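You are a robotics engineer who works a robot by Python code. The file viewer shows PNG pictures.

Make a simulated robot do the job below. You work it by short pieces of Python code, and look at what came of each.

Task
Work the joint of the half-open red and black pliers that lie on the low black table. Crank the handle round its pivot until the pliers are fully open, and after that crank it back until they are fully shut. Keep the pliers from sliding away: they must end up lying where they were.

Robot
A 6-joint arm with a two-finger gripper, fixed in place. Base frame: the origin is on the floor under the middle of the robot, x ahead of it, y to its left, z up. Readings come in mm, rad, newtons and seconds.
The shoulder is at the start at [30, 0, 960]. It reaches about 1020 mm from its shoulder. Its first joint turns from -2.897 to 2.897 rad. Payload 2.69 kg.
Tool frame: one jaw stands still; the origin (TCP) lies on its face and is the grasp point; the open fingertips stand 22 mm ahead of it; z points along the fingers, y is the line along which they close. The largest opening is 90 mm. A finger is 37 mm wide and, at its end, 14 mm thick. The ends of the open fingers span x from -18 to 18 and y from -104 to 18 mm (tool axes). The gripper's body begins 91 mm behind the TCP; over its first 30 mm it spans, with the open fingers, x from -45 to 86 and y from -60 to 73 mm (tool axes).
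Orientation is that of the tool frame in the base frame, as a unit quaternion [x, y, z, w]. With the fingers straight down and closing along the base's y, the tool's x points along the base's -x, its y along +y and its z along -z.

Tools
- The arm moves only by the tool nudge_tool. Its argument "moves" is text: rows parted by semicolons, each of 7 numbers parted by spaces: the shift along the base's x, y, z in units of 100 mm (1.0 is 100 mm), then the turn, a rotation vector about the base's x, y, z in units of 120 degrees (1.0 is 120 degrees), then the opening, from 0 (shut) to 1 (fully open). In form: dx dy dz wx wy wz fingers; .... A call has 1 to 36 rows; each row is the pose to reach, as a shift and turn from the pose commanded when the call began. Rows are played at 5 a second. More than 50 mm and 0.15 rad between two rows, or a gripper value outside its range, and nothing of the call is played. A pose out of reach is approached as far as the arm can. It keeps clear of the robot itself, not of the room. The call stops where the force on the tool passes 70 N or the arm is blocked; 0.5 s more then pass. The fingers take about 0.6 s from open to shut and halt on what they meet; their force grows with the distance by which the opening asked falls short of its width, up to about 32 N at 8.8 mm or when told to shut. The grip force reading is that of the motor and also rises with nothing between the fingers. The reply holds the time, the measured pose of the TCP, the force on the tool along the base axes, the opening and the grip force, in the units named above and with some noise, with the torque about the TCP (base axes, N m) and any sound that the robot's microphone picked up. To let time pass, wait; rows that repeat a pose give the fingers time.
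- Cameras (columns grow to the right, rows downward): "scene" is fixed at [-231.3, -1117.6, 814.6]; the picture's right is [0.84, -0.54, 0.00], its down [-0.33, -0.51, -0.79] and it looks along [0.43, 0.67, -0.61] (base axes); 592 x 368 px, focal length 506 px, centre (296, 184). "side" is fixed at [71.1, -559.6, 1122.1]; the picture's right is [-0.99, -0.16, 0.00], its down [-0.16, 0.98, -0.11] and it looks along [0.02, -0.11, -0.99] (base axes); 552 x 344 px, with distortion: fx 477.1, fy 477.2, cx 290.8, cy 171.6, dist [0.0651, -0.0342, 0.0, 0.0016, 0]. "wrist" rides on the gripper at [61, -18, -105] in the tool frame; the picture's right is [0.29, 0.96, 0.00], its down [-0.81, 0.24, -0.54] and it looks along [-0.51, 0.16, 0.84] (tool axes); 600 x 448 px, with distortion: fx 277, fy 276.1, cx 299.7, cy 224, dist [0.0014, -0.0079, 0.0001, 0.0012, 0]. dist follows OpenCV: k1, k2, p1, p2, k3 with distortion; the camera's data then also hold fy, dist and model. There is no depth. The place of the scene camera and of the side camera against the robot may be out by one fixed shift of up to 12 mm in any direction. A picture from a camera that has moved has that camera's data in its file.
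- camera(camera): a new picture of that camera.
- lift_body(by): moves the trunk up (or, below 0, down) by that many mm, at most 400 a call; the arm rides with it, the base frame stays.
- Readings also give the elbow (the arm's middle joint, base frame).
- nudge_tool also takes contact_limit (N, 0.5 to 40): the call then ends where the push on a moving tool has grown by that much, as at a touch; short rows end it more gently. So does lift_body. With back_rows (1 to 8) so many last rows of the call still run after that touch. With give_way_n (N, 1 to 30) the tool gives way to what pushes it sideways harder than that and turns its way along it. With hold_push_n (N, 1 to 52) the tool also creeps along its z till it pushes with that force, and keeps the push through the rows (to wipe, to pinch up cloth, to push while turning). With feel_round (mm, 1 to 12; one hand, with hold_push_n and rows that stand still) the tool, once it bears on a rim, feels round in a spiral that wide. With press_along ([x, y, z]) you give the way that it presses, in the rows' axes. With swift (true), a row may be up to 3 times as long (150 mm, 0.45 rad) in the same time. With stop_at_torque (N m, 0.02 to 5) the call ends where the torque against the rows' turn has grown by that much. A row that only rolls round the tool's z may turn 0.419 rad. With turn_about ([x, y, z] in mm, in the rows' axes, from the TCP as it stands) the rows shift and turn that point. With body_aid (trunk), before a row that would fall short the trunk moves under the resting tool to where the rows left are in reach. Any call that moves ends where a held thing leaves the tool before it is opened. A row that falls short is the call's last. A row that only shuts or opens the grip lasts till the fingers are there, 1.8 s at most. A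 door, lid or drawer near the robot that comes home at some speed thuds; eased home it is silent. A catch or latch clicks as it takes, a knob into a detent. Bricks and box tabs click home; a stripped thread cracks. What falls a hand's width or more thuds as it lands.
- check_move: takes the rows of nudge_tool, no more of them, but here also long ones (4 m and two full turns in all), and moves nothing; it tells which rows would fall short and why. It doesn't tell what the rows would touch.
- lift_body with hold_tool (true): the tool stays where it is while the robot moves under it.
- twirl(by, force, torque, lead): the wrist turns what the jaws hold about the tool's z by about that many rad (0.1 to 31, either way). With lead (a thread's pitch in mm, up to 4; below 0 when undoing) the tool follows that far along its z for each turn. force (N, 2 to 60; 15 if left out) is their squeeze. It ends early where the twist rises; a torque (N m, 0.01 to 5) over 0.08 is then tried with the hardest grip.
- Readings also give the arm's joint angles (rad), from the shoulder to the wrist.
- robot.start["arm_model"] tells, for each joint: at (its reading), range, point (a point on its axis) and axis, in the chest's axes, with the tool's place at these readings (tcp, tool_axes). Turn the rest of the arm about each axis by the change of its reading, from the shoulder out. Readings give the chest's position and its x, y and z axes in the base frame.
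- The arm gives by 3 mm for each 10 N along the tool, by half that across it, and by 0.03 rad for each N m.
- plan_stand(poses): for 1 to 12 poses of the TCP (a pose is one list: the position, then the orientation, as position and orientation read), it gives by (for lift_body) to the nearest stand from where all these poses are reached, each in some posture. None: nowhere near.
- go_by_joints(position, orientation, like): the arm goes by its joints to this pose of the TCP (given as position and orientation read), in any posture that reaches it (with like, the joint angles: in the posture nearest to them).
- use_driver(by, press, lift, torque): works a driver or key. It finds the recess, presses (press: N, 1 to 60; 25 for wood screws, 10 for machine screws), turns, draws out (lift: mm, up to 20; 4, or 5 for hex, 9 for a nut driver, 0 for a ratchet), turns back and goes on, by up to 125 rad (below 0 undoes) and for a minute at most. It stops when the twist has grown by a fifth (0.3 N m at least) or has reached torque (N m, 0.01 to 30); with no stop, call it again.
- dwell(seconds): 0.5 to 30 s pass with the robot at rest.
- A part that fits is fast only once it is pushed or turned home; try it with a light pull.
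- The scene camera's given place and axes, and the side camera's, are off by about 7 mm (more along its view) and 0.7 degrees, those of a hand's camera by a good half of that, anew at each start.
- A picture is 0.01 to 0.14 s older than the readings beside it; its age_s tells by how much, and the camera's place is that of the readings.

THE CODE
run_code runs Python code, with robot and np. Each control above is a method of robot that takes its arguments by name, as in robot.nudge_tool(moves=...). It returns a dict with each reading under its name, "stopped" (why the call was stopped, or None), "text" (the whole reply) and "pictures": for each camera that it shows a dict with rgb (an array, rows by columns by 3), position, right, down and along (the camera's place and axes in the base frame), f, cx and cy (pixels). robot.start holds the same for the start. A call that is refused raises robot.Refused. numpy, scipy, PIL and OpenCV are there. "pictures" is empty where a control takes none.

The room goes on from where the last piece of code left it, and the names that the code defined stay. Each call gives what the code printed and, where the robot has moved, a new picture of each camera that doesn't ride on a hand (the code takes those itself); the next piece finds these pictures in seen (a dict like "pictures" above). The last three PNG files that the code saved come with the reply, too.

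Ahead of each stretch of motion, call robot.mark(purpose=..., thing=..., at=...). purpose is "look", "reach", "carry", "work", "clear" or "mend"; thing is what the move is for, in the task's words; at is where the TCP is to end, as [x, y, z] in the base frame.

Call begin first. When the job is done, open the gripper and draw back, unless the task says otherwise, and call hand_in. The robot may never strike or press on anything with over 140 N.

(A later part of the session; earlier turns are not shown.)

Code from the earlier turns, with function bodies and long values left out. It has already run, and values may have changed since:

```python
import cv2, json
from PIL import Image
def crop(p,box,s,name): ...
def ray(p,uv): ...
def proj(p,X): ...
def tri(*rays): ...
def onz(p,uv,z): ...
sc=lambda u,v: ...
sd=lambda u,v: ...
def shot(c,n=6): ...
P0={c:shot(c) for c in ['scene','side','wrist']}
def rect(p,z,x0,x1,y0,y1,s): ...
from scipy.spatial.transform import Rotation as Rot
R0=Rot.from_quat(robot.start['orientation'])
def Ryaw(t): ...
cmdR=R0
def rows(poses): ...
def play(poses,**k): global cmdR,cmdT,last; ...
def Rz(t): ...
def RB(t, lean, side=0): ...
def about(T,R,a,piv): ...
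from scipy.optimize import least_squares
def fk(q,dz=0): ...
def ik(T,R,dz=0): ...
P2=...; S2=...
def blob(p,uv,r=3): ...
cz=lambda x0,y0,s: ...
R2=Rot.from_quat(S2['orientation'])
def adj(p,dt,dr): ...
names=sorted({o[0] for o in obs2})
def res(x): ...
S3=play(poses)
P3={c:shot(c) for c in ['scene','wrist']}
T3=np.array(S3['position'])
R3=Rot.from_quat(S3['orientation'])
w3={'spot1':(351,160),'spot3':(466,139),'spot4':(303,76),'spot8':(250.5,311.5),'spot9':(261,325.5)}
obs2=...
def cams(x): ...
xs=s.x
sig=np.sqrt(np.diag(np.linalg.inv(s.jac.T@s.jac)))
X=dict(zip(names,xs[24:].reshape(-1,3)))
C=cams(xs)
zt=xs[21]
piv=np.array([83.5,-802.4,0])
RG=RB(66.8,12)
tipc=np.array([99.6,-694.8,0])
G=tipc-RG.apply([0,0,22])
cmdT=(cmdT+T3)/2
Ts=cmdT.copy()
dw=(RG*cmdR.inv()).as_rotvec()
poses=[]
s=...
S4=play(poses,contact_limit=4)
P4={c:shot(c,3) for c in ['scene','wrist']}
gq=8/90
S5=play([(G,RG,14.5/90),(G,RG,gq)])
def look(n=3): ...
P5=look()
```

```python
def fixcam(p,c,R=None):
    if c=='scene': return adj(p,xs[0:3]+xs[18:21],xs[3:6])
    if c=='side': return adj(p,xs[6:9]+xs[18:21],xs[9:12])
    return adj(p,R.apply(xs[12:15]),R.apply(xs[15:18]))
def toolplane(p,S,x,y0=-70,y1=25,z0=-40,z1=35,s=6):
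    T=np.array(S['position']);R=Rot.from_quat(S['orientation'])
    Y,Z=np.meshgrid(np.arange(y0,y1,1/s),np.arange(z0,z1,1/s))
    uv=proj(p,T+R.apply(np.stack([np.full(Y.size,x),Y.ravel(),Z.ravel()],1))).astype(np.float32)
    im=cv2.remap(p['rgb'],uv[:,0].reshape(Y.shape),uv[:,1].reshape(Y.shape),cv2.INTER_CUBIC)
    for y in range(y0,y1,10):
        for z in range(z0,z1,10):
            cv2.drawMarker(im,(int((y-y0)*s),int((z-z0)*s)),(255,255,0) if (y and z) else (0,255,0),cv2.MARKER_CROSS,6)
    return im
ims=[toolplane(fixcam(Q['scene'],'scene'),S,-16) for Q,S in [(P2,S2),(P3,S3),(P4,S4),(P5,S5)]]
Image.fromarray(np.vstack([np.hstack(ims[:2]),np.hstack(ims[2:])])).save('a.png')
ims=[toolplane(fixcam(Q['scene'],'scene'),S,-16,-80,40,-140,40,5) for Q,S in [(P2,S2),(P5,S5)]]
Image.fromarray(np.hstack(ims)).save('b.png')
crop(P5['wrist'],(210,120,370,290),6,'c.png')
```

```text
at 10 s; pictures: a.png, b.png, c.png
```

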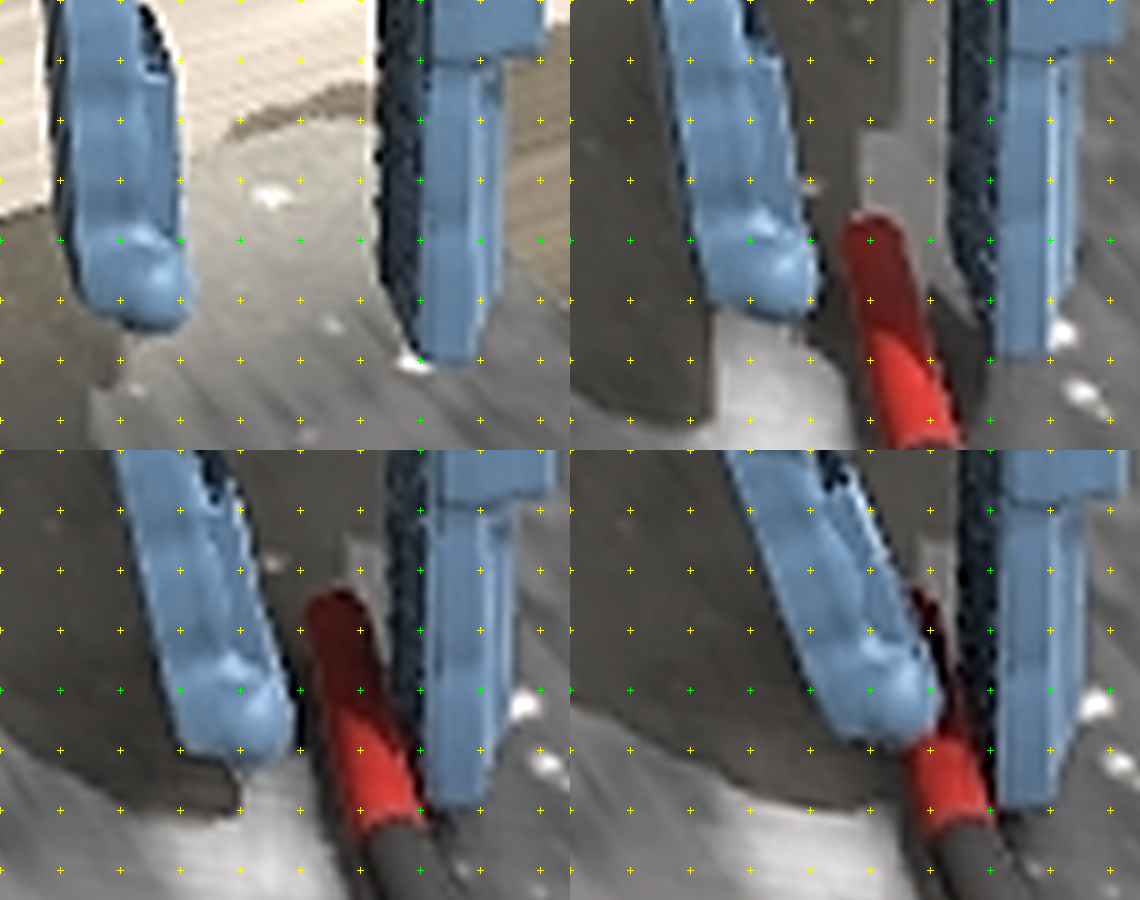

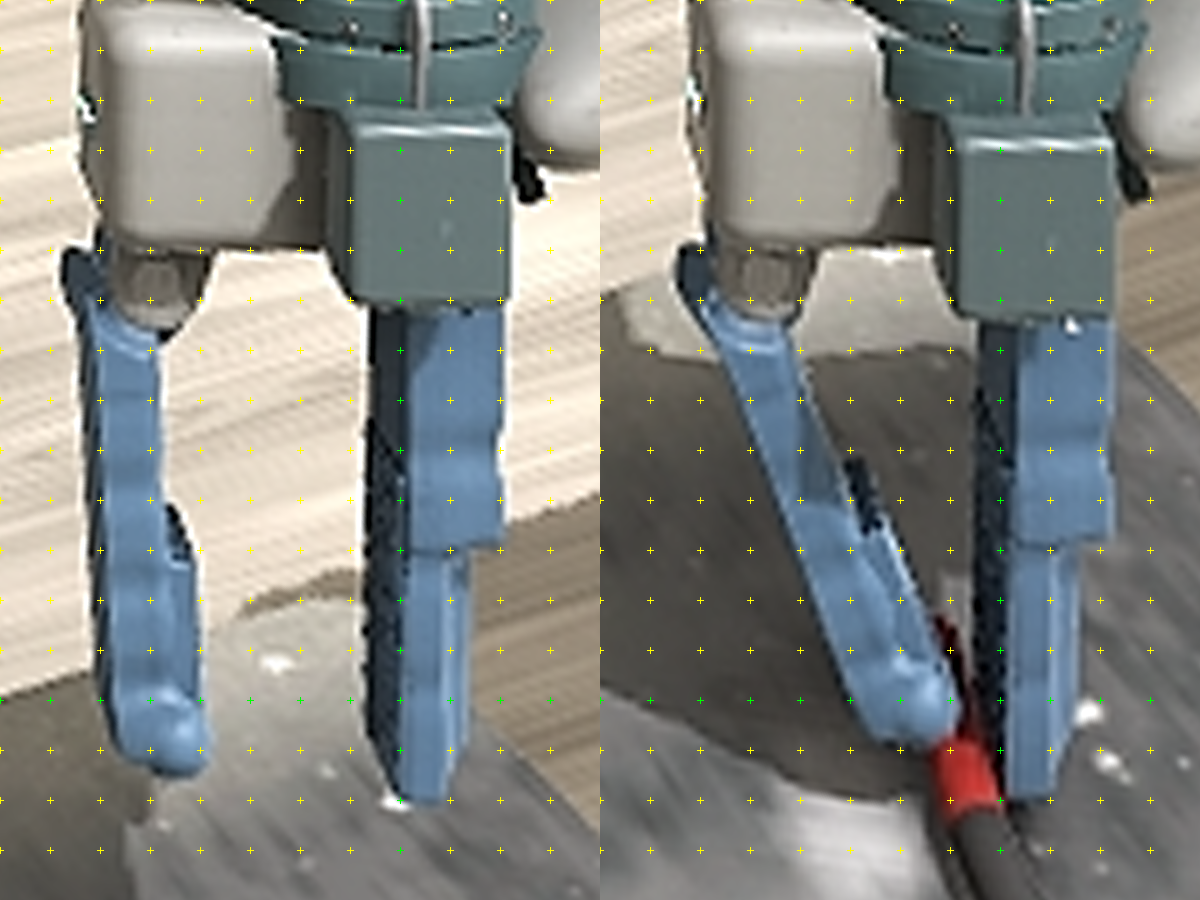

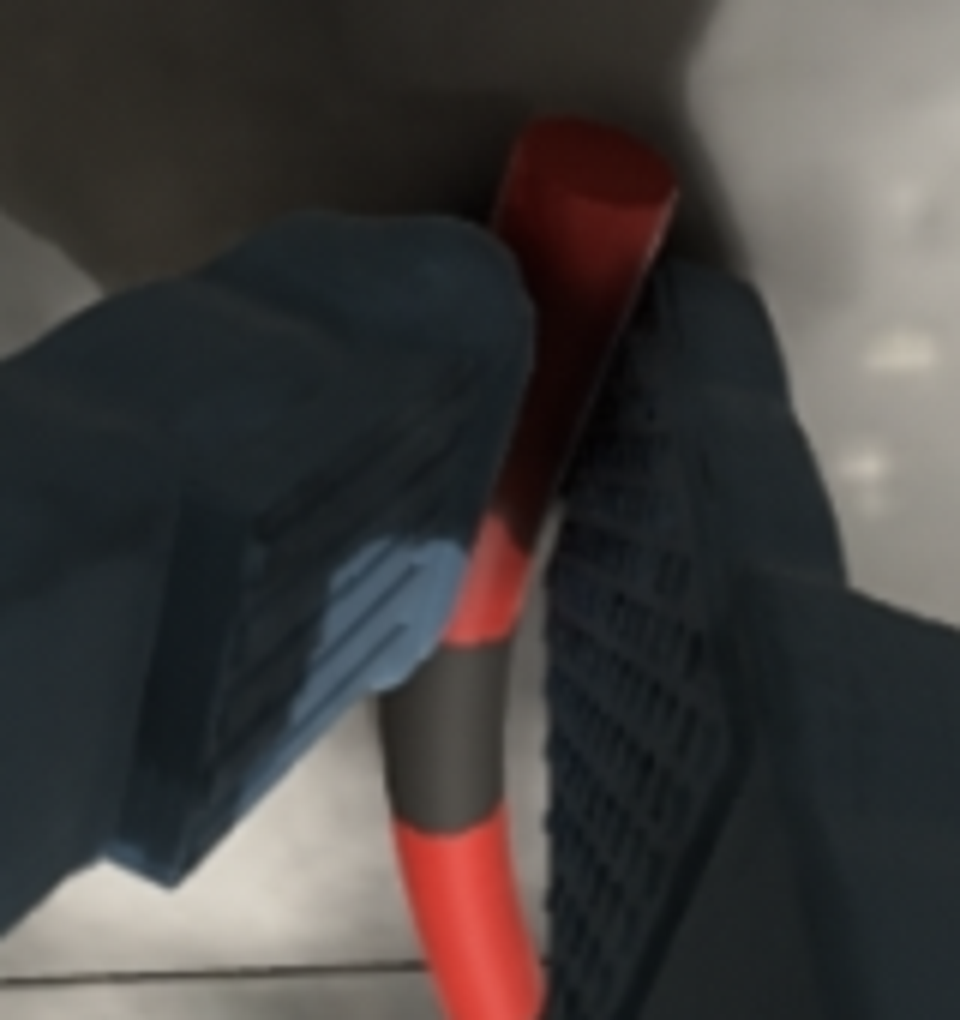

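```python
T5=np.array(S5['position']);R5=Rot.from_quat(S5['orientation'])
F1=np.array([15,0,22.])
print('low corner now',T5+R5.apply(F1))
ax=np.array([np.cos(np.radians(66.8)),np.sin(np.radians(66.8)),0]);nh=np.array([ax[1],-ax[0],0])
hc=T5+R5.apply(F1)-nh*6.3;zl=hc[2];hc[2]=zl+5.5   # handle centre by the low corner
def grip_pose(lean,side,shift,dz=0):
    R=RB(66.8,lean,-side);n=R.apply([0,1,0])
    c=hc+ax*shift
    p=c.copy();p[2]=zl+dz
    p=p+nh*(6.1-(p-c)@n)/(nh@n)
    return p-R.apply(F1),R
for lean in [4,6,8,10]:
  for side in [19]:
    for shift in [0,7]:
        T,R=grip_pose(lean,side,shift,-1)
        n=R.apply([0,1,0])
        print(lean,side,shift,T,'face dir',np.degrees(np.arctan2(n[1],n[0]))+90,[ (a,round(ik(*about(T,R,a,piv),-26)[0][2],2)) for a in [-20,0,15,25,35]])
        print('    ',robot.check_move(moves=rows([(*about(T,R,a,piv),.1) for a in [0,10,20,25,30,35,0,-12,-22]]))['text'][:100])
```

```text
low corner now [ 104.7  -680.16  290.39]
4 19 0 [  94.99 -690.69  311.19] face dir 68.17592736085169 [(-20, np.float64(0.77)), (0, np.float64(0.72)), (15, np.float64(0.5)), (25, np.float64(0.2)), (35, np.float64(0.2))]
     would fall short: row 4, 5, 6, 7 (row 4: the arm is stretched; short by 7.0 mm and 0.052 rad; anothe
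4 19 7 [  97.74 -684.26  311.19] face dir 68.17592736085169 [(-20, np.float64(0.81)), (0, np.float64(0.77)), (15, np.float64(0.59)), (25, np.float64(0.2)), (35, np.float64(0.2))]
     would fall short: row 5, 6, 7 (row 5: the arm is stretched; short by 10.0 mm and 0.07 rad; another p
6 19 0 [  95.28 -689.98  311.64] face dir 68.86130199353948 [(-20, np.float64(0.81)), (0, np.float64(0.78)), (15, np.float64(0.61)), (25, np.float64(0.2)), (35, np.float64(0.2))]
     would fall short: row 5, 6, 7 (row 5: joint 2 at its end (1 is at the shoulder); short by 9.0 mm and
6 19 7 [  98.04 -683.55  311.64] face dir 68.86130199353948 [(-20, np.float64(0.85)), (0, np.float64(0.83)), (15, np.float64(0.68)), (25, np.float64(0.43)), (35, np.float64(0.2))]
     would fall short: row 6 (row 6: the arm is stretched; short by 12.0 mm and 0.105 rad; another postur
8 19 0 [  95.58 -689.26  312.08] face dir 69.54358030067966 [(-20, np.float64(0.85)), (0, np.float64(0.84)), (15, np.float64(0.69)), (25, np.float64(0.45)), (35, np.float64(0.2))]
     would fall short: row 6 (row 6: joint 2 at its end (1 is at the shoulder); short by 10.0 mm and 0.08
8 19 7 [  98.34 -682.82  312.08] face dir 69.54358030067966 [(-20, np.float64(0.88)), (0, np.float64(0.88)), (15, np.float64(0.75)), (25, np.float64(0.56)), (35, np.float64(0.2))]
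     would fall short: row 6 (row 6: joint 2 at its end (1 is at the shoulder); short by 6.0 mm and 0.052
10 19 0 [  95.89 -688.52  312.48] face dir 70.22174759578311 [(-20, np.float64(0.88)), (0, np.float64(0.89)), (15, np.float64(0.76)), (25, np.float64(0.57)), (35, np.float64(0.2))]
     would fall short: row 6 (row 6: the arm is stretched; short by 5.0 mm and 0.035 rad; another posture
10 19 7 [  98.64 -682.09  312.48] face dir 70.22174759578311 [(-20, np.float64(0.91)), (0, np.float64(0.93)), (15, np.float64(0.81)), (25, np.float64(0.64)), (35, np.float64(0.2))]
     every row is in reach
at 10 s; pictures: scene, side
```

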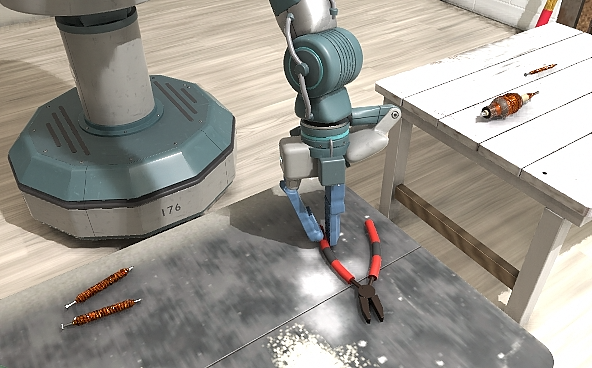

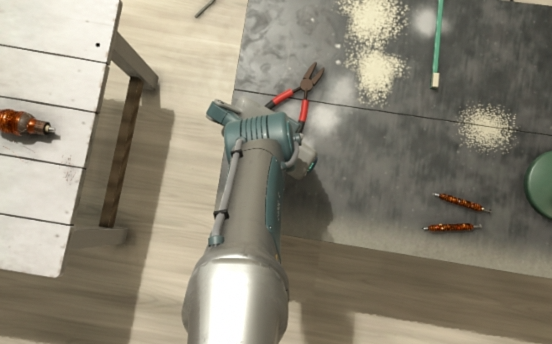

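```python
def RB2(t,lean,side):
    return Rz(t)*Rot.from_euler('x',-side,degrees=True)*Rot.from_euler('y',lean,degrees=True)*Rot.from_euler('x',180,degrees=True)
def grip_pose(lean,side,shift,dz=0,gap=0):
    R=RB2(66.8,lean,side);n=R.apply([0,1,0])
    c=hc+ax*shift
    p=c.copy();p[2]=zl+dz
    p=p+nh*(6.3+gap-(p-c)@n)/(nh@n)
    return p-R.apply(F1),R
cmdT=(T5+np.array(S4['position']))/2
G2,RG2=grip_pose(7,19,4.5,-.8)
print(G2,robot.check_move(moves=rows([(*about(G2,RG2,a,piv),.1) for a in [0,10,20,25,28,30,32,34,0,-12,-22]]))['text'][:100])
poses=[]
for i,u in enumerate([.05,.2,.4,.6,.8,.93,1]):
    poses.append((*grip_pose(12-5*u,19*u,4.5*u,1.2*np.sin(np.pi*u)-.8*u),14/90))
robot.mark(purpose='mend',thing='handle of the red and black pliers',at=[float(v) for v in G2])
S6=play(poses,contact_limit=4)
P6=look()
Image.fromarray(toolplane(fixcam(P6['scene'],'scene'),S6,-16,s=9)).save('c.png')
```

```text
[  96.91 -685.2   311.96] would fall short: row 7, 8 (row 7: the arm is stretched; short by 4.0 mm and 0.035 rad; another post
time: 11.8
position: [97.8, -686.2, 313.4]
orientation: [0.832, 0.54, -0.008, 0.126]
ft_force: [0.3, 0.0, 0.1]
ft_torque: [0.01, -0.02, -0.01]
width: 13.7
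grasp_force: 0.2
joint angles: [1.51, 1.702, 0.0, 0.866, 0.323, 0.358, 0.188]
elbow: [53.1, -394.9, 839.9]
joints allow a turn about the tool's z of: [2.793, -3.142]
trunk travel left (down, up): [-2.0, 538.0]
chest position: [1.4, -2.4, 933.4]
chest axes: [[1.0, -0.0002, -0.0006], [0.0002, 1.0, 0.0037], [0.0006, -0.0037, 1.0]]
stopped in row 6: the force on the tool changed by as much as was asked; the commanded pose now lies on the row's line, as far along as the tool got
at 12 s; pictures: scene, side, a.png, b.png, c.png
```

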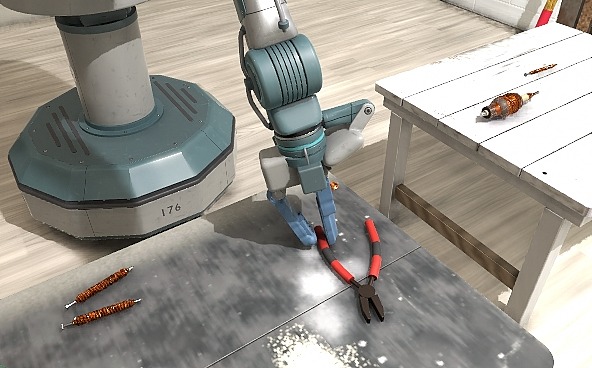

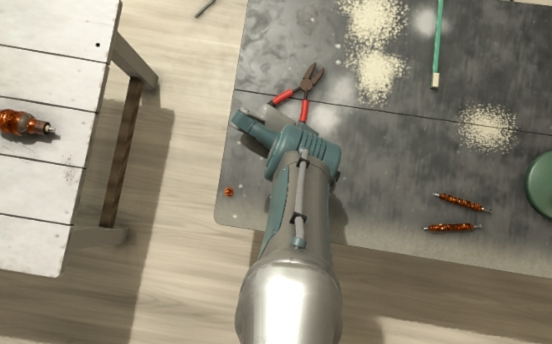

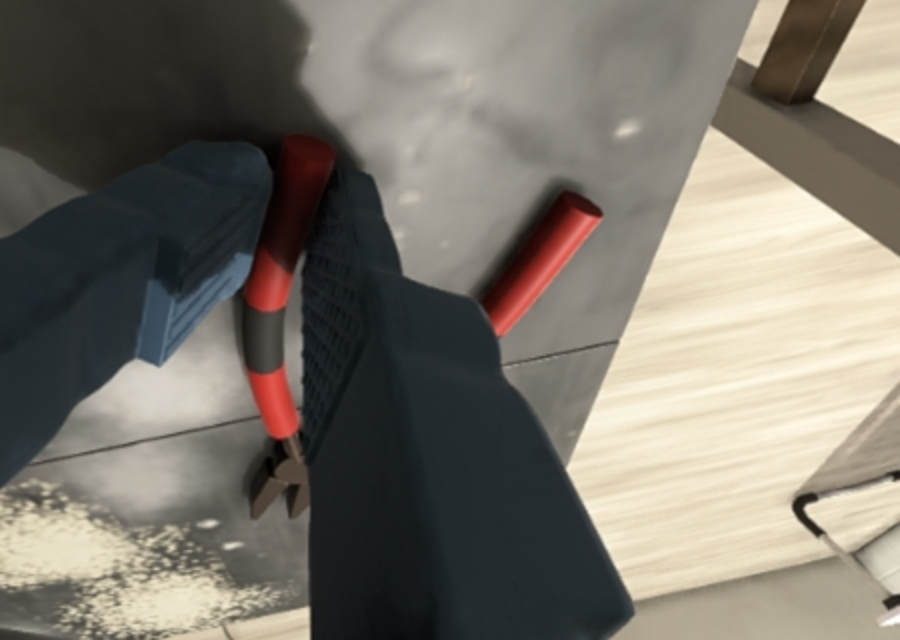

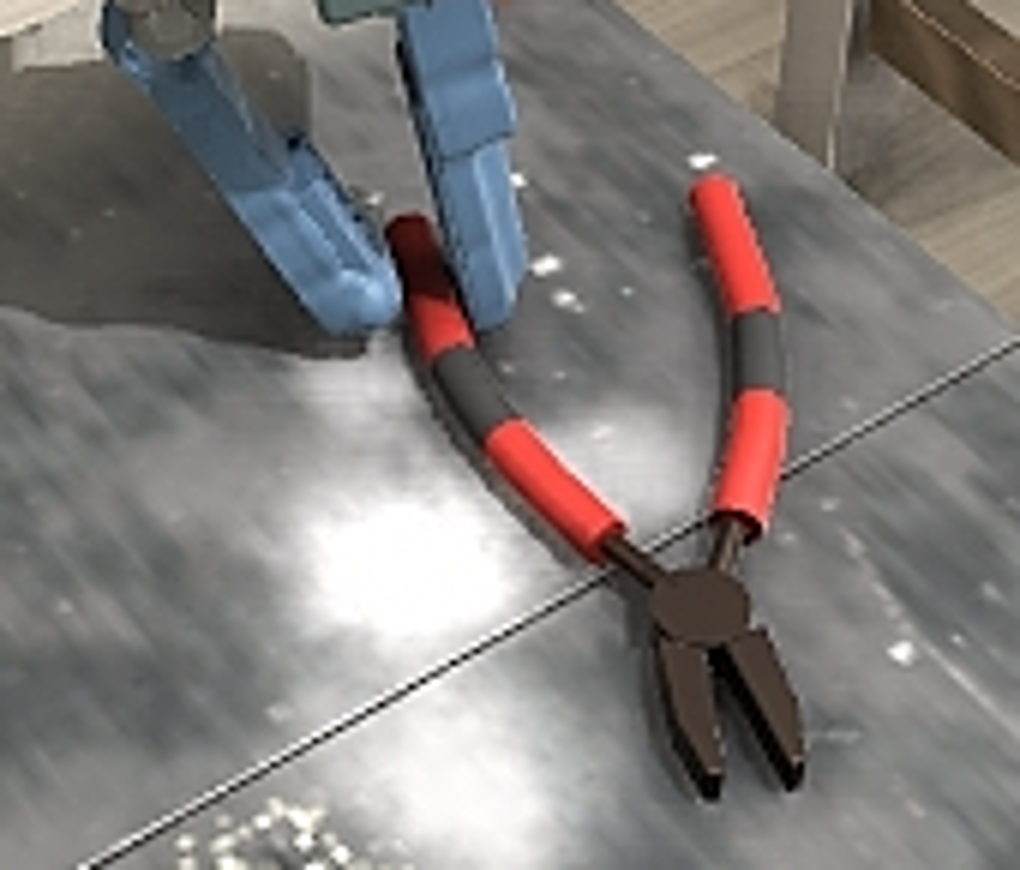

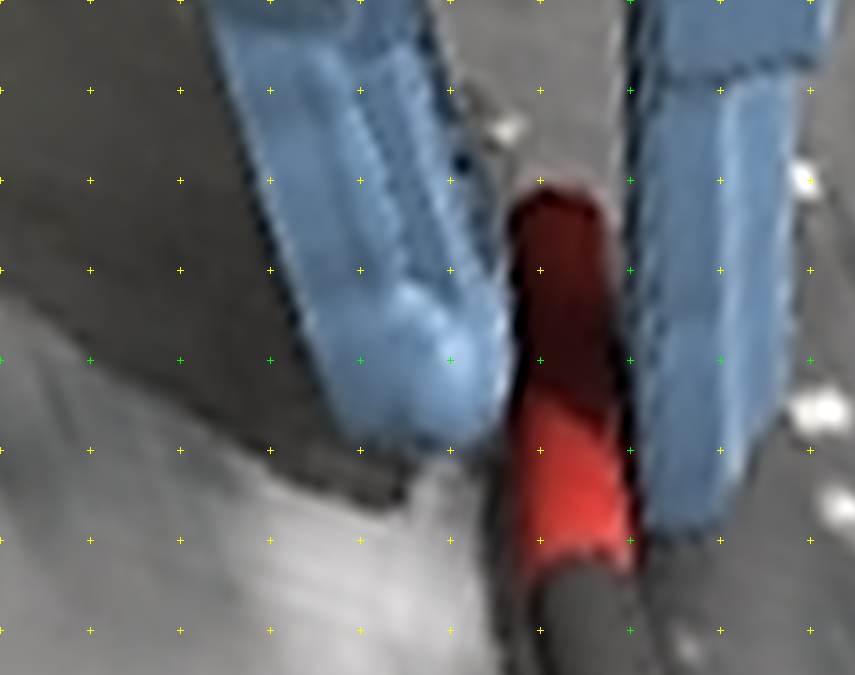

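```python
print((Rz(-66.8)*cmdR*Rot.from_euler('x',-180,degrees=True)).as_euler('ZXY',degrees=True), cmdT+cmdR.apply(F1))
gq=5/90
robot.mark(purpose='reach',thing='handle of the red and black pliers',at=[float(v) for v in cmdT])
S7=play([(cmdT.copy(),cmdR,gq)])
P7=look()
Image.fromarray(toolplane(fixcam(P7['scene'],'scene'),S7,-16,s=9)).save('c.png')
```

```text
[  0.06 -11.6    8.77] [ 106.75 -677.55  289.86]
time: 12.7
position: [99.2, -686.0, 314.8]
orientation: [0.831, 0.541, -0.007, 0.13]
ft_force: [0.9, 1.1, 1.5]
mean force: [0.56, 0.41, 0.53]
ft_torque: [-0.03, -0.08, 0.1]
width: 6.2
grasp_force: 24.5
joint angles: [1.511, 1.7, 0.0, 0.873, 0.349, 0.351, 0.159]
elbow: [51.9, -398.0, 842.2]
joints allow a turn about the tool's z of: [2.793, -3.142]
trunk travel left (down, up): [-2.0, 538.0]
chest position: [1.5, -2.2, 933.4]
chest axes: [[1.0, 0.0001, -0.0006], [-0.0001, 1.0, 0.0035], [0.0006, -0.0035, 1.0]]
at 13 s; pictures: scene, side, a.png, b.png, c.png
```

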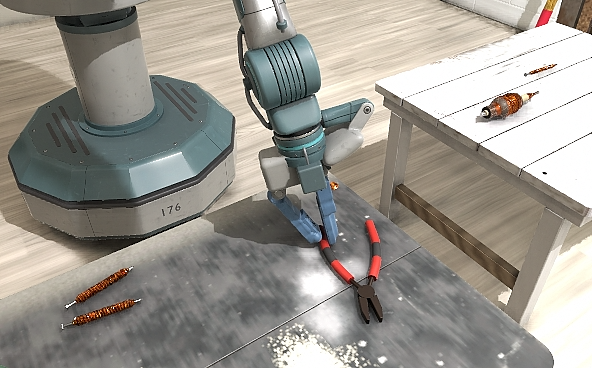

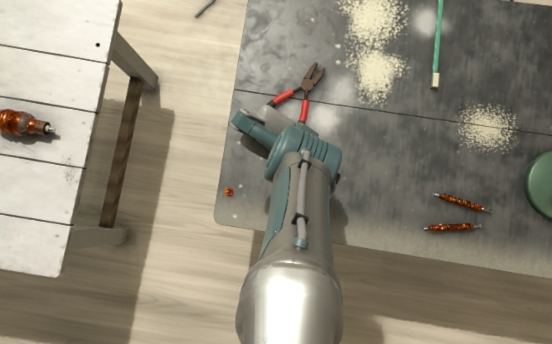

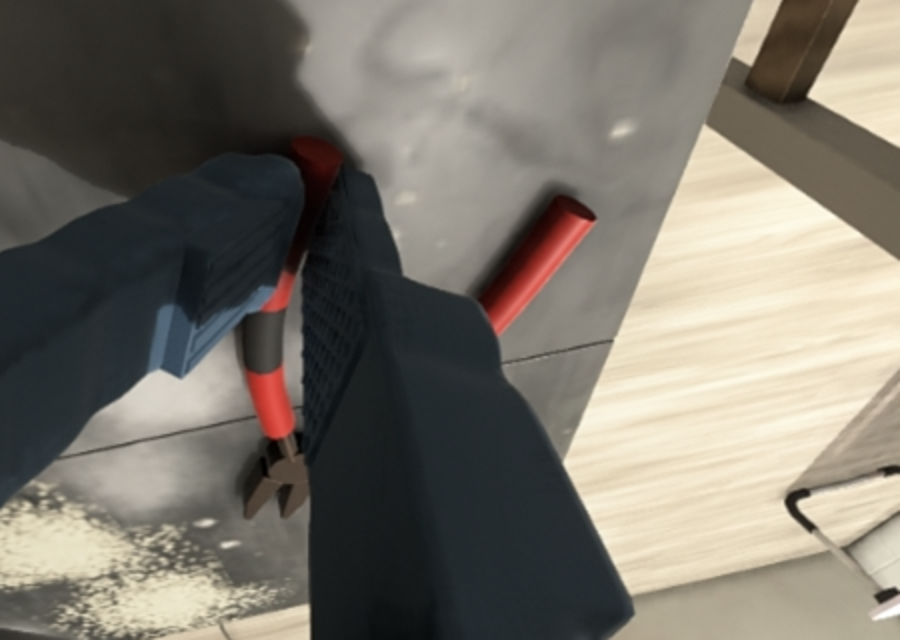

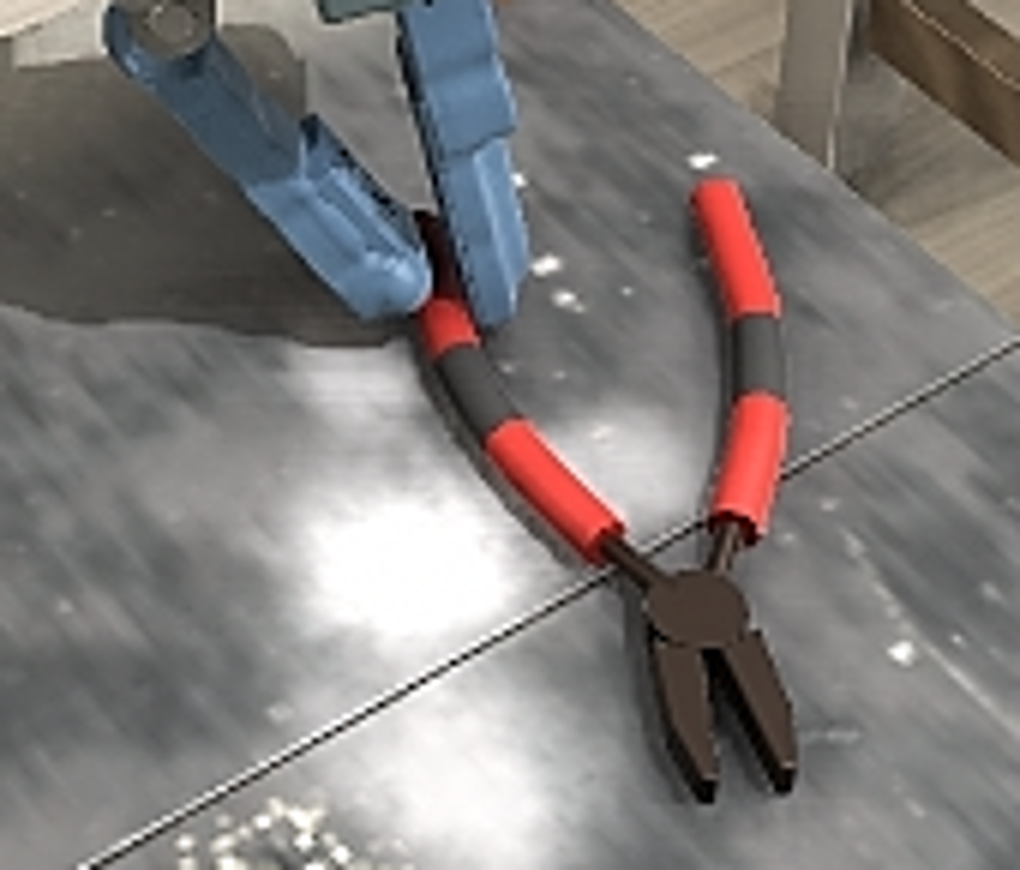

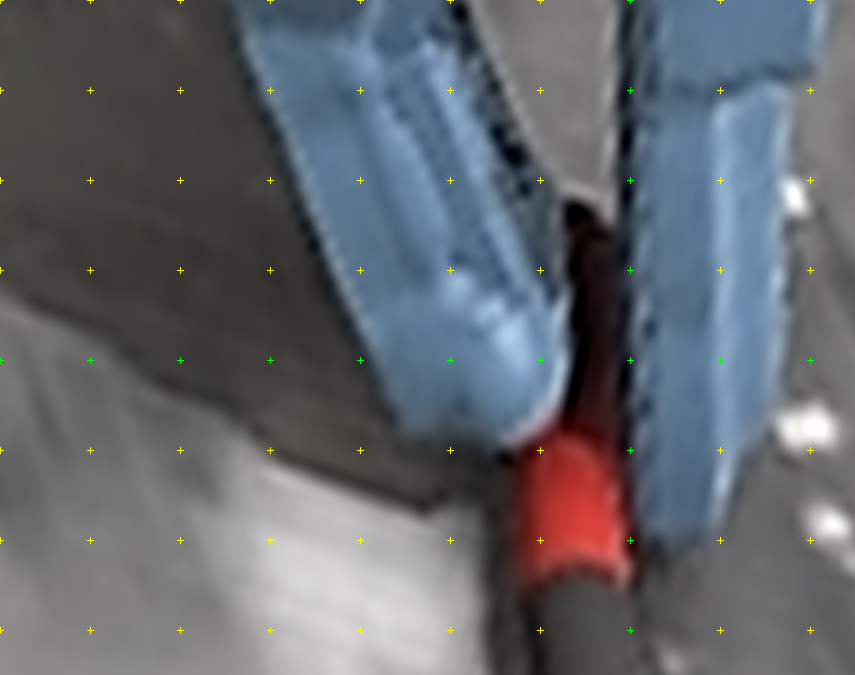

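```python
from scipy import ndimage as ndi
def state(Q,name='c.png'):
    p=fixcam(Q['scene'],'scene')
    im=rect(p,zt+6,0,210,-870,-640,4).astype(float)
    m=(im[...,0]-im[...,1]>70)
    L,n=ndi.label(m);cs=[]
    for i in range(1,n+1):
        yy,xx=np.nonzero(L==i)
        if len(xx)>800:
            c=np.array([xx.mean()/4,-640-yy.mean()/4]);d=c-piv[:2]
            print('  red',c,'r %.1f ang %.1f n %d'%(np.hypot(*d),np.degrees(np.arctan2(d[1],d[0])),len(xx)))
    a=rect(p,zt+10.3,35,125,-860,-770,6);b=rect(fixcam(Q['side'],'side'),zt+10.3,35,125,-860,-770,6)
    for i in (a,b): cv2.circle(i,(int((piv[0]-35)*6),int((-770-piv[1])*6)),66,(0,255,0),1)
    Image.fromarray(np.hstack([a,b])).save(name)
print('start');state(P0);print('gripped');state(P7)
Tg=cmdT.copy();Rg=cmdR;ang=0
def crank(to,step=2.5,**k):
    global ang
    n=max(3,int(np.ceil(abs(to-ang)/step))+1);ps=[]
    for i in range(1,n+1):
        u=i/n;s=.6*(3*u*u-2*u**3)+.4*u
        ps.append((*about(Tg,Rg,ang+(to-ang)*s,piv),gq))
    robot.mark(purpose='work',thing='handle of the red and black pliers',at=[float(v) for v in ps[-1][0]])
    r=play(ps,**k)
    ang=to if r['stopped'] is None else (cmdR*Rg.inv()).as_rotvec(degrees=True)[2]
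    return r
S8=crank(12,contact_limit=10)
P8=look();state(P8)
```

```text
start
  red [  97.47 -684.38] r 118.8 ang 83.3 n 9126
  red [ 165.41 -714.98] r 119.8 ang 46.9 n 9195
  red [  81.57 -752.84] r 49.6 ang 92.2 n 8184
  red [ 124.88 -771.29] r 51.8 ang 36.9 n 7484
gripped
  red [  91.21 -698.73] r 104.0 ang 85.7 n 2538
  red [ 165.57 -715.68] r 119.4 ang 46.6 n 9014
  red [  80.87 -752.75] r 49.7 ang 93.0 n 8123
  red [ 124.1  -771.78] r 50.9 ang 37.0 n 7523
time: 14.5
position: [73.5, -686.1, 314.3]
orientation: [0.771, 0.623, 0.008, 0.129]
ft_force: [1.5, 0.3, 2.3]
ft_torque: [0.07, -0.06, -0.06]
width: 6.0
grasp_force: 0.0
joint angles: [1.567, 1.716, 0.0, 0.831, 0.428, 0.431, -0.162]
elbow: [31.2, -396.2, 834.4]
joints allow a turn about the tool's z of: [3.142, -2.793]
trunk travel left (down, up): [-2.0, 538.0]
chest position: [1.3, -2.2, 933.4]
chest axes: [[1.0, 0.0001, -0.0005], [-0.0001, 1.0, 0.0036], [0.0005, -0.0036, 1.0]]
stopped in row 6: the held thing left the tool; the commanded pose is now the measured one
  red [ 162.25 -714.03] r 118.4 ang 48.3 n 9017
  red [  70.23 -700.67] r 102.6 ang 97.4 n 2594
  red [  70.64 -755.95] r 48.2 ang 105.5 n 8428
  red [ 122.63 -771.37] r 49.9 ang 38.4 n 7475
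at 15 s; pictures: scene, side, a.png, b.png, c.png
```

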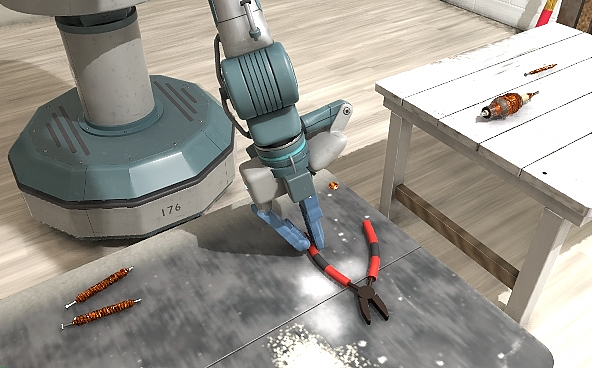

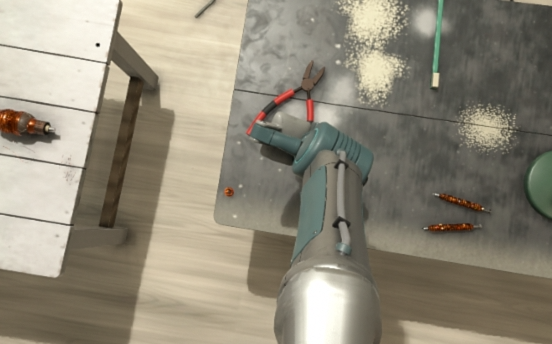

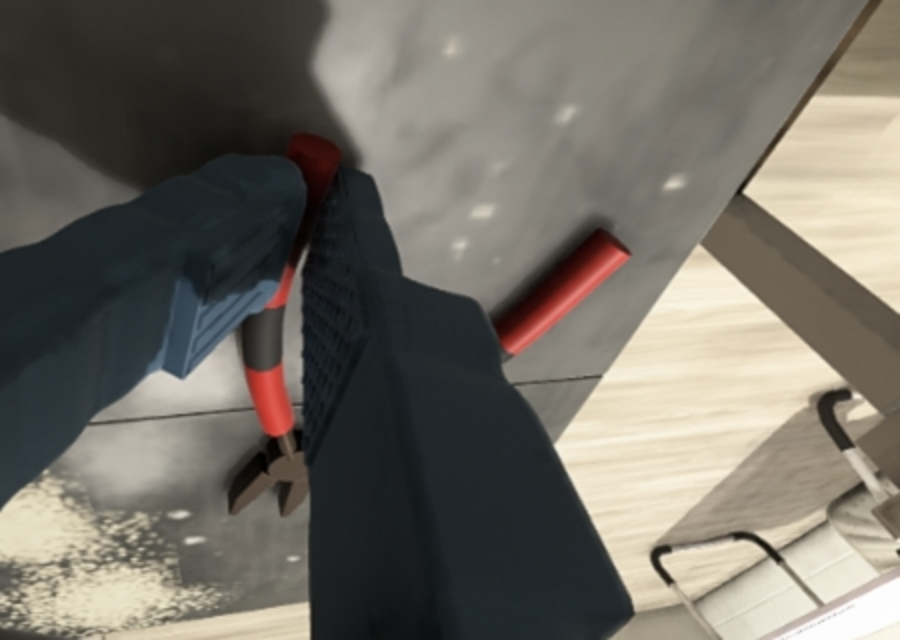

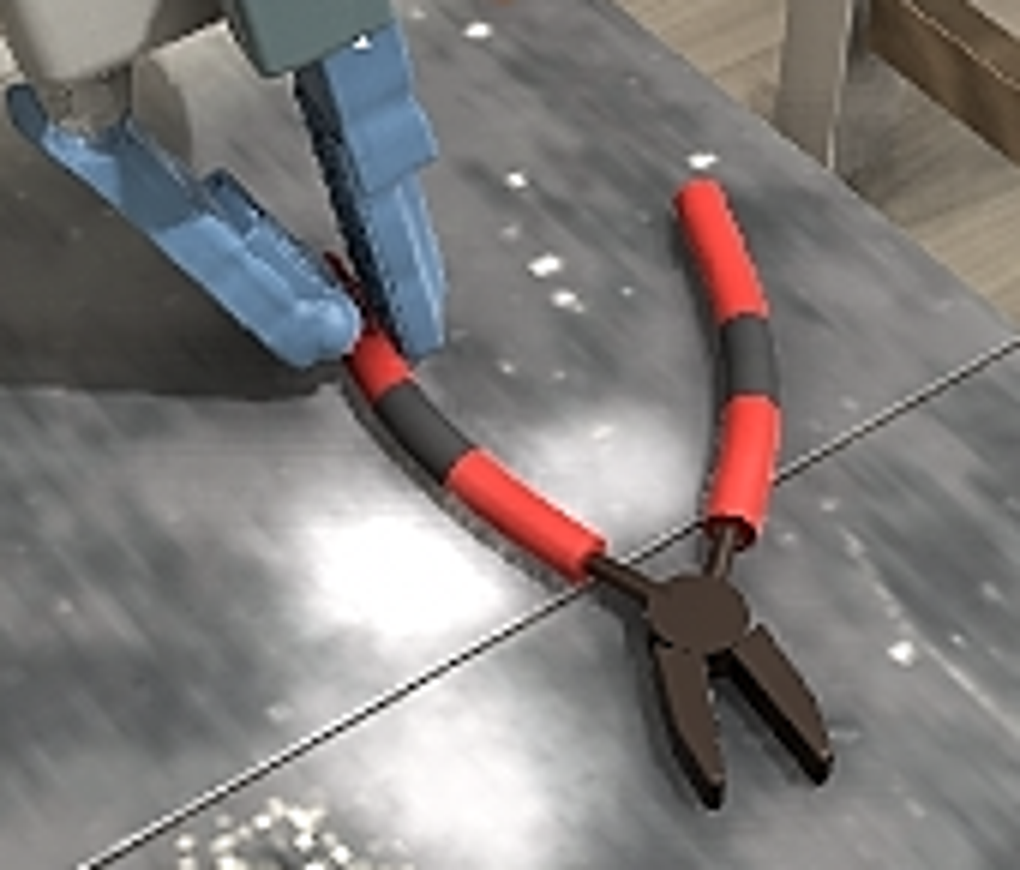

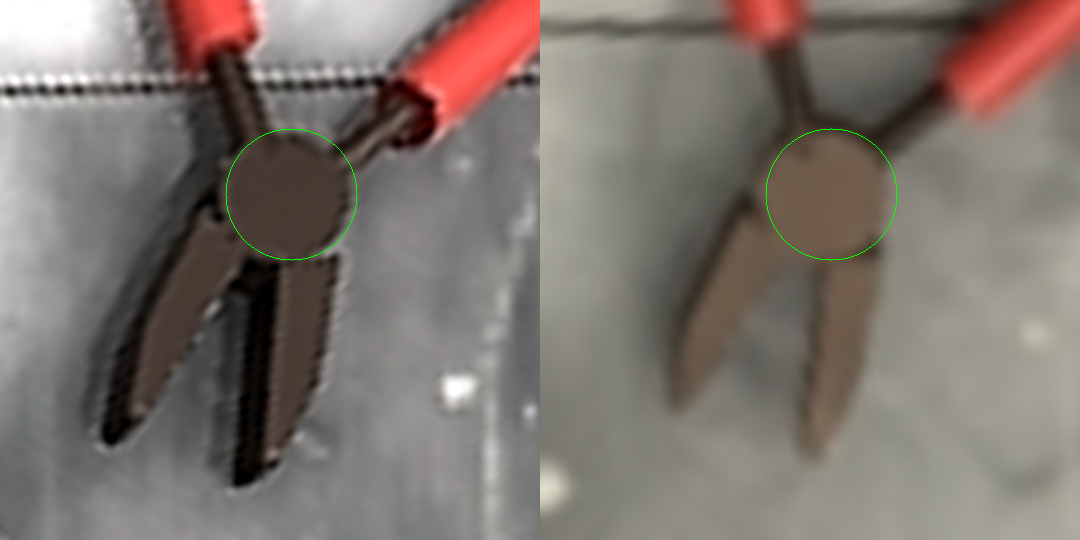

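```python
print(ang,cmdT+cmdR.apply(F1),about(*grip_pose(8.8,11.7,2.8,.6),ang,piv)[0],cmdT)
a0=ang;off=cmdT-about(*grip_pose(8.8,11.7,2.8,.6),ang,piv)[0];poses=[]
for u in [.06,.18,.33,.5,.66,.8,.92,1]:
    T,R=about(*grip_pose(8.8-1.3*u,11.7+5.8*u,2.8,.6-.8*u**3),a0+(17-a0)*u,piv)
    poses.append((T+off*[1,1,1-u],R,12.2/90))
robot.mark(purpose='work',thing='handle of the red and black pliers',at=[float(v) for v in poses[-1][0]])
S9=play(poses,contact_limit=7)
print(np.array(S9['position'])+Rot.from_quat(S9['orientation']).apply(F1))
P9=look();state(P9)
```

```text
11.94905472032116 [  80.66 -675.81  290.81] [  73.59 -686.18  314.53] [  73.5 -686.1  314.3]
time: 16.1
position: [69.9, -685.3, 315.2]
orientation: [0.753, 0.64, 0.033, 0.146]
ft_force: [0.3, 0.1, 0.6]
ft_torque: [0.0, 0.02, -0.04]
width: 11.8
grasp_force: 0.1
joint angles: [1.597, 1.73, 0.0, 0.801, 0.539, 0.489, -0.328]
elbow: [21.1, -394.2, 829.9]
joints allow a turn about the tool's z of: [3.316, -2.618]
trunk travel left (down, up): [-2.0, 538.0]
chest position: [0.7, -3.0, 932.3]
chest axes: [[1.0, -0.0001, -0.0003], [0.0001, 1.0, 0.0038], [0.0003, -0.0038, 1.0]]
stopped in row 6: the force on the tool changed by as much as was asked; the commanded pose now lies on the row's line, as far along as the tool got
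[  77.78 -674.6   292.13]
  red [  66.12 -699.55] r 104.3 ang 99.6 n 3237
  red [ 162.66 -712.49] r 119.8 ang 48.6 n 8969
  red [  69.52 -756.37] r 48.1 ang 106.9 n 8522
  red [ 123.87 -770.37] r 51.5 ang 38.4 n 7429
at 16 s; pictures: scene, side, a.png, b.png, c.png
```

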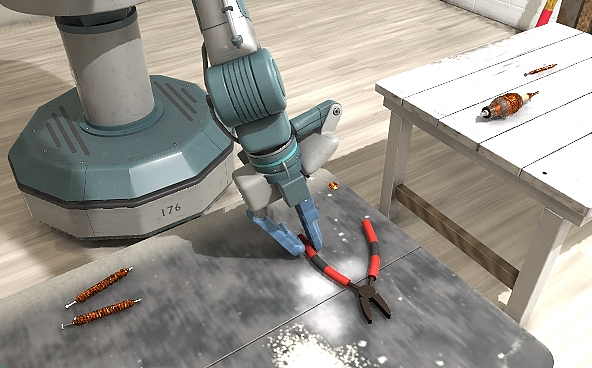

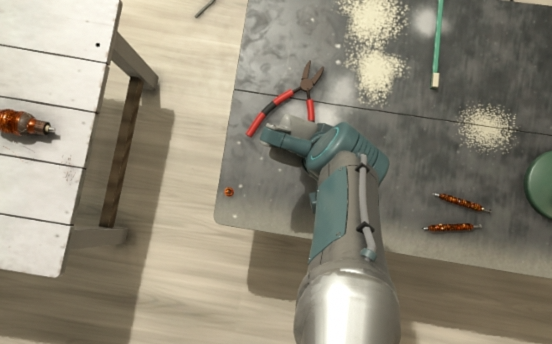

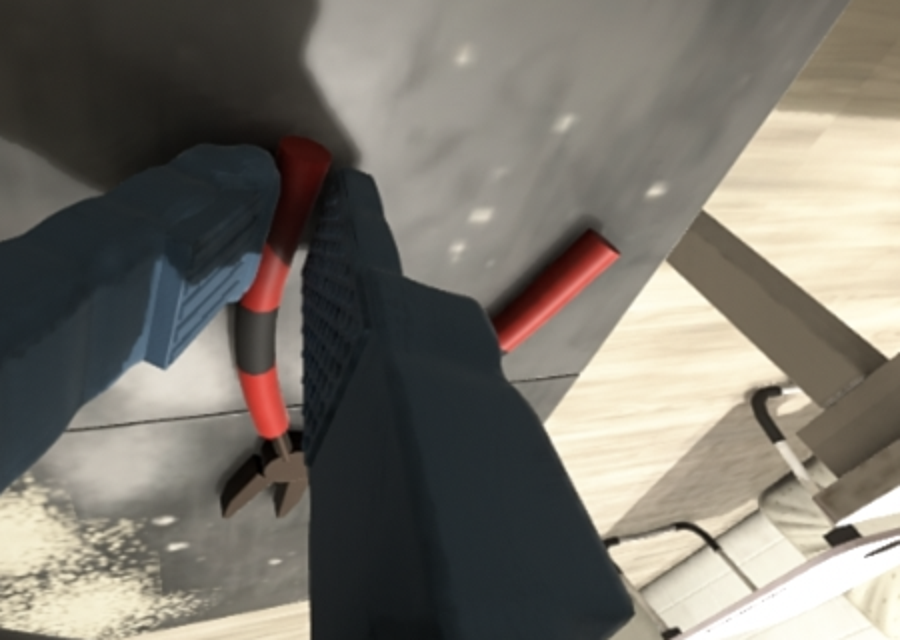

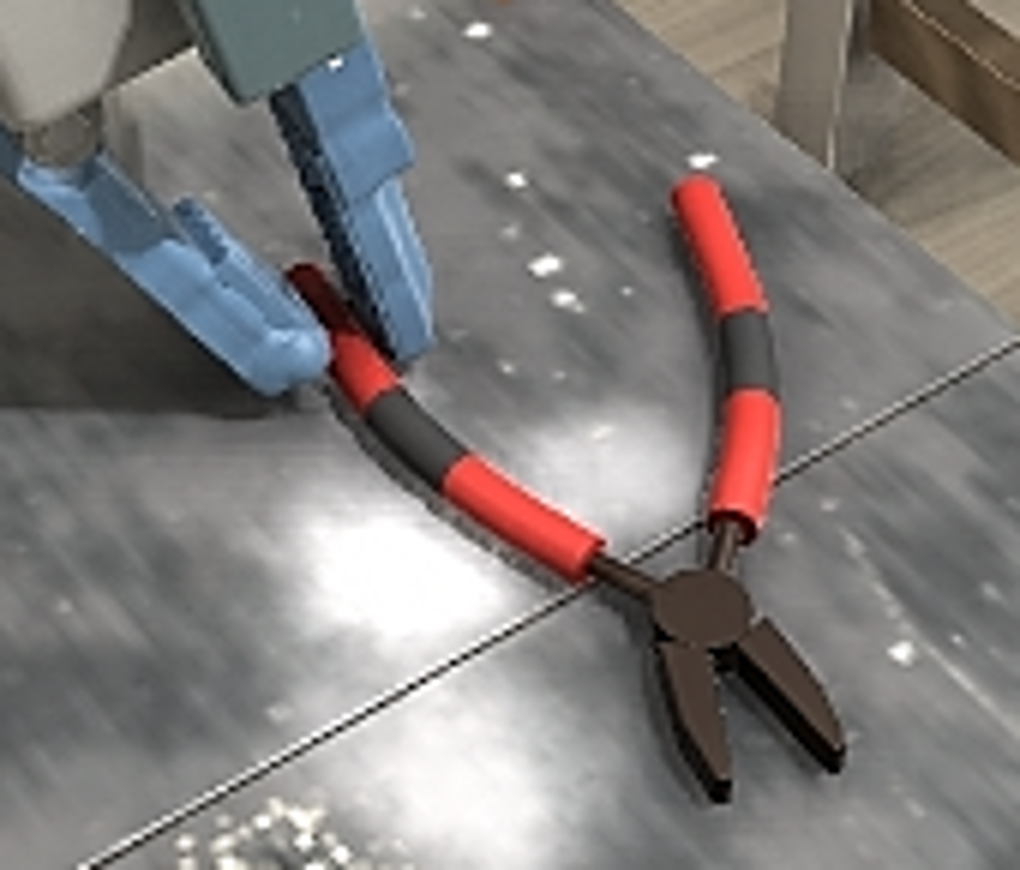

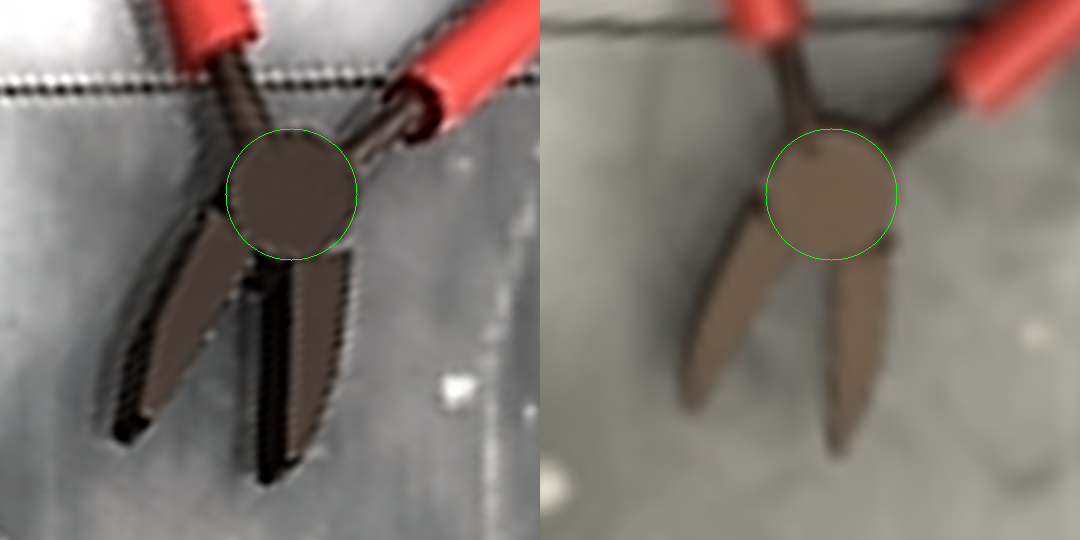

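```python
def pnp(Q,S):
    T=np.array(S['position']);R=Rot.from_quat(S['orientation'])
    p=fixcam(Q['wrist'],'wrist',R)
    Xs=[];us=[]
    for n in ['spot1','spot2','spot3','spot4','spot8','spot9']:
        u=proj(p,X[n])[0]
        b=blob(Q['wrist'],u,5)
        if np.linalg.norm(b-u)<5: Xs.append(X[n]);us.append(b)
    def f(x):
        q=adj(p,x[:3]+Rot.from_rotvec(x[3:]).apply(p['position']-T)-(p['position']-T),x[3:])
        return np.r_[(proj(q,np.array(Xs))-us).ravel()/.6,x[:3]/3,x[3:]/.005]
    s=least_squares(f,np.zeros(6),loss='soft_l1')
    e=(Rz(-66.8)*R*Rot.from_euler('x',-180,degrees=True)).as_euler('ZXY',degrees=True)
    print(len(Xs),'dT',s.x[:3],np.degrees(s.x[3:]),'cost %.1f'%s.cost,'low',T+R.apply(F1),'euler',e)
for Q,S in [(P3,S3),(P4,S4),(P5,S5),(P6,S6),(P7,S7),(P8,S8),(P9,S9)]: pnp(Q,S)
crop(P9['wrist'],(200,120,370,290),6,'a.png')
crop(P9['scene'],(265,215,335,275),14,'b.png')
```

```text
5 dT [-0.28  0.41  0.27] [ 0.08 -0.01  0.04] cost 0.4 low [ 107.86 -682.99  306.75] euler [ 1.96  0.21 12.09]
6 dT [-0.42 -0.85  0.24] [0.12 0.04 0.07] cost 3.1 low [ 105.1  -680.36  290.49] euler [ 0.07 -0.02 11.84]
6 dT [-0.46 -0.88  0.23] [0.14 0.05 0.06] cost 3.7 low [ 104.7  -680.16  290.39] euler [ 0.07 -0.02 11.84]
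5 dT [0.36 0.22 0.35] [ 0.14 -0.02  0.15] cost 0.7 low [ 106.75 -677.55  289.86] euler [  0.06 -11.6    8.77]
5 dT [-1.11 -0.27  0.12] [ 0.22 -0.03  0.03] cost 1.1 low [ 108.26 -677.46  291.26] euler [  0.28 -12.03   8.96]
6 dT [ 0.47  0.01 -0.85] [0.1  0.04 0.09] cost 0.8 low [  80.66 -675.81  290.81] euler [ 12.   -12.07   8.73]
6 dT [ 1.03 -0.23 -0.37] [0.06 0.07 0.07] cost 0.7 low [  77.78 -674.6   292.13] euler [ 15.02 -15.21   8.18]
at 16 s; pictures: a.png, b.png
```

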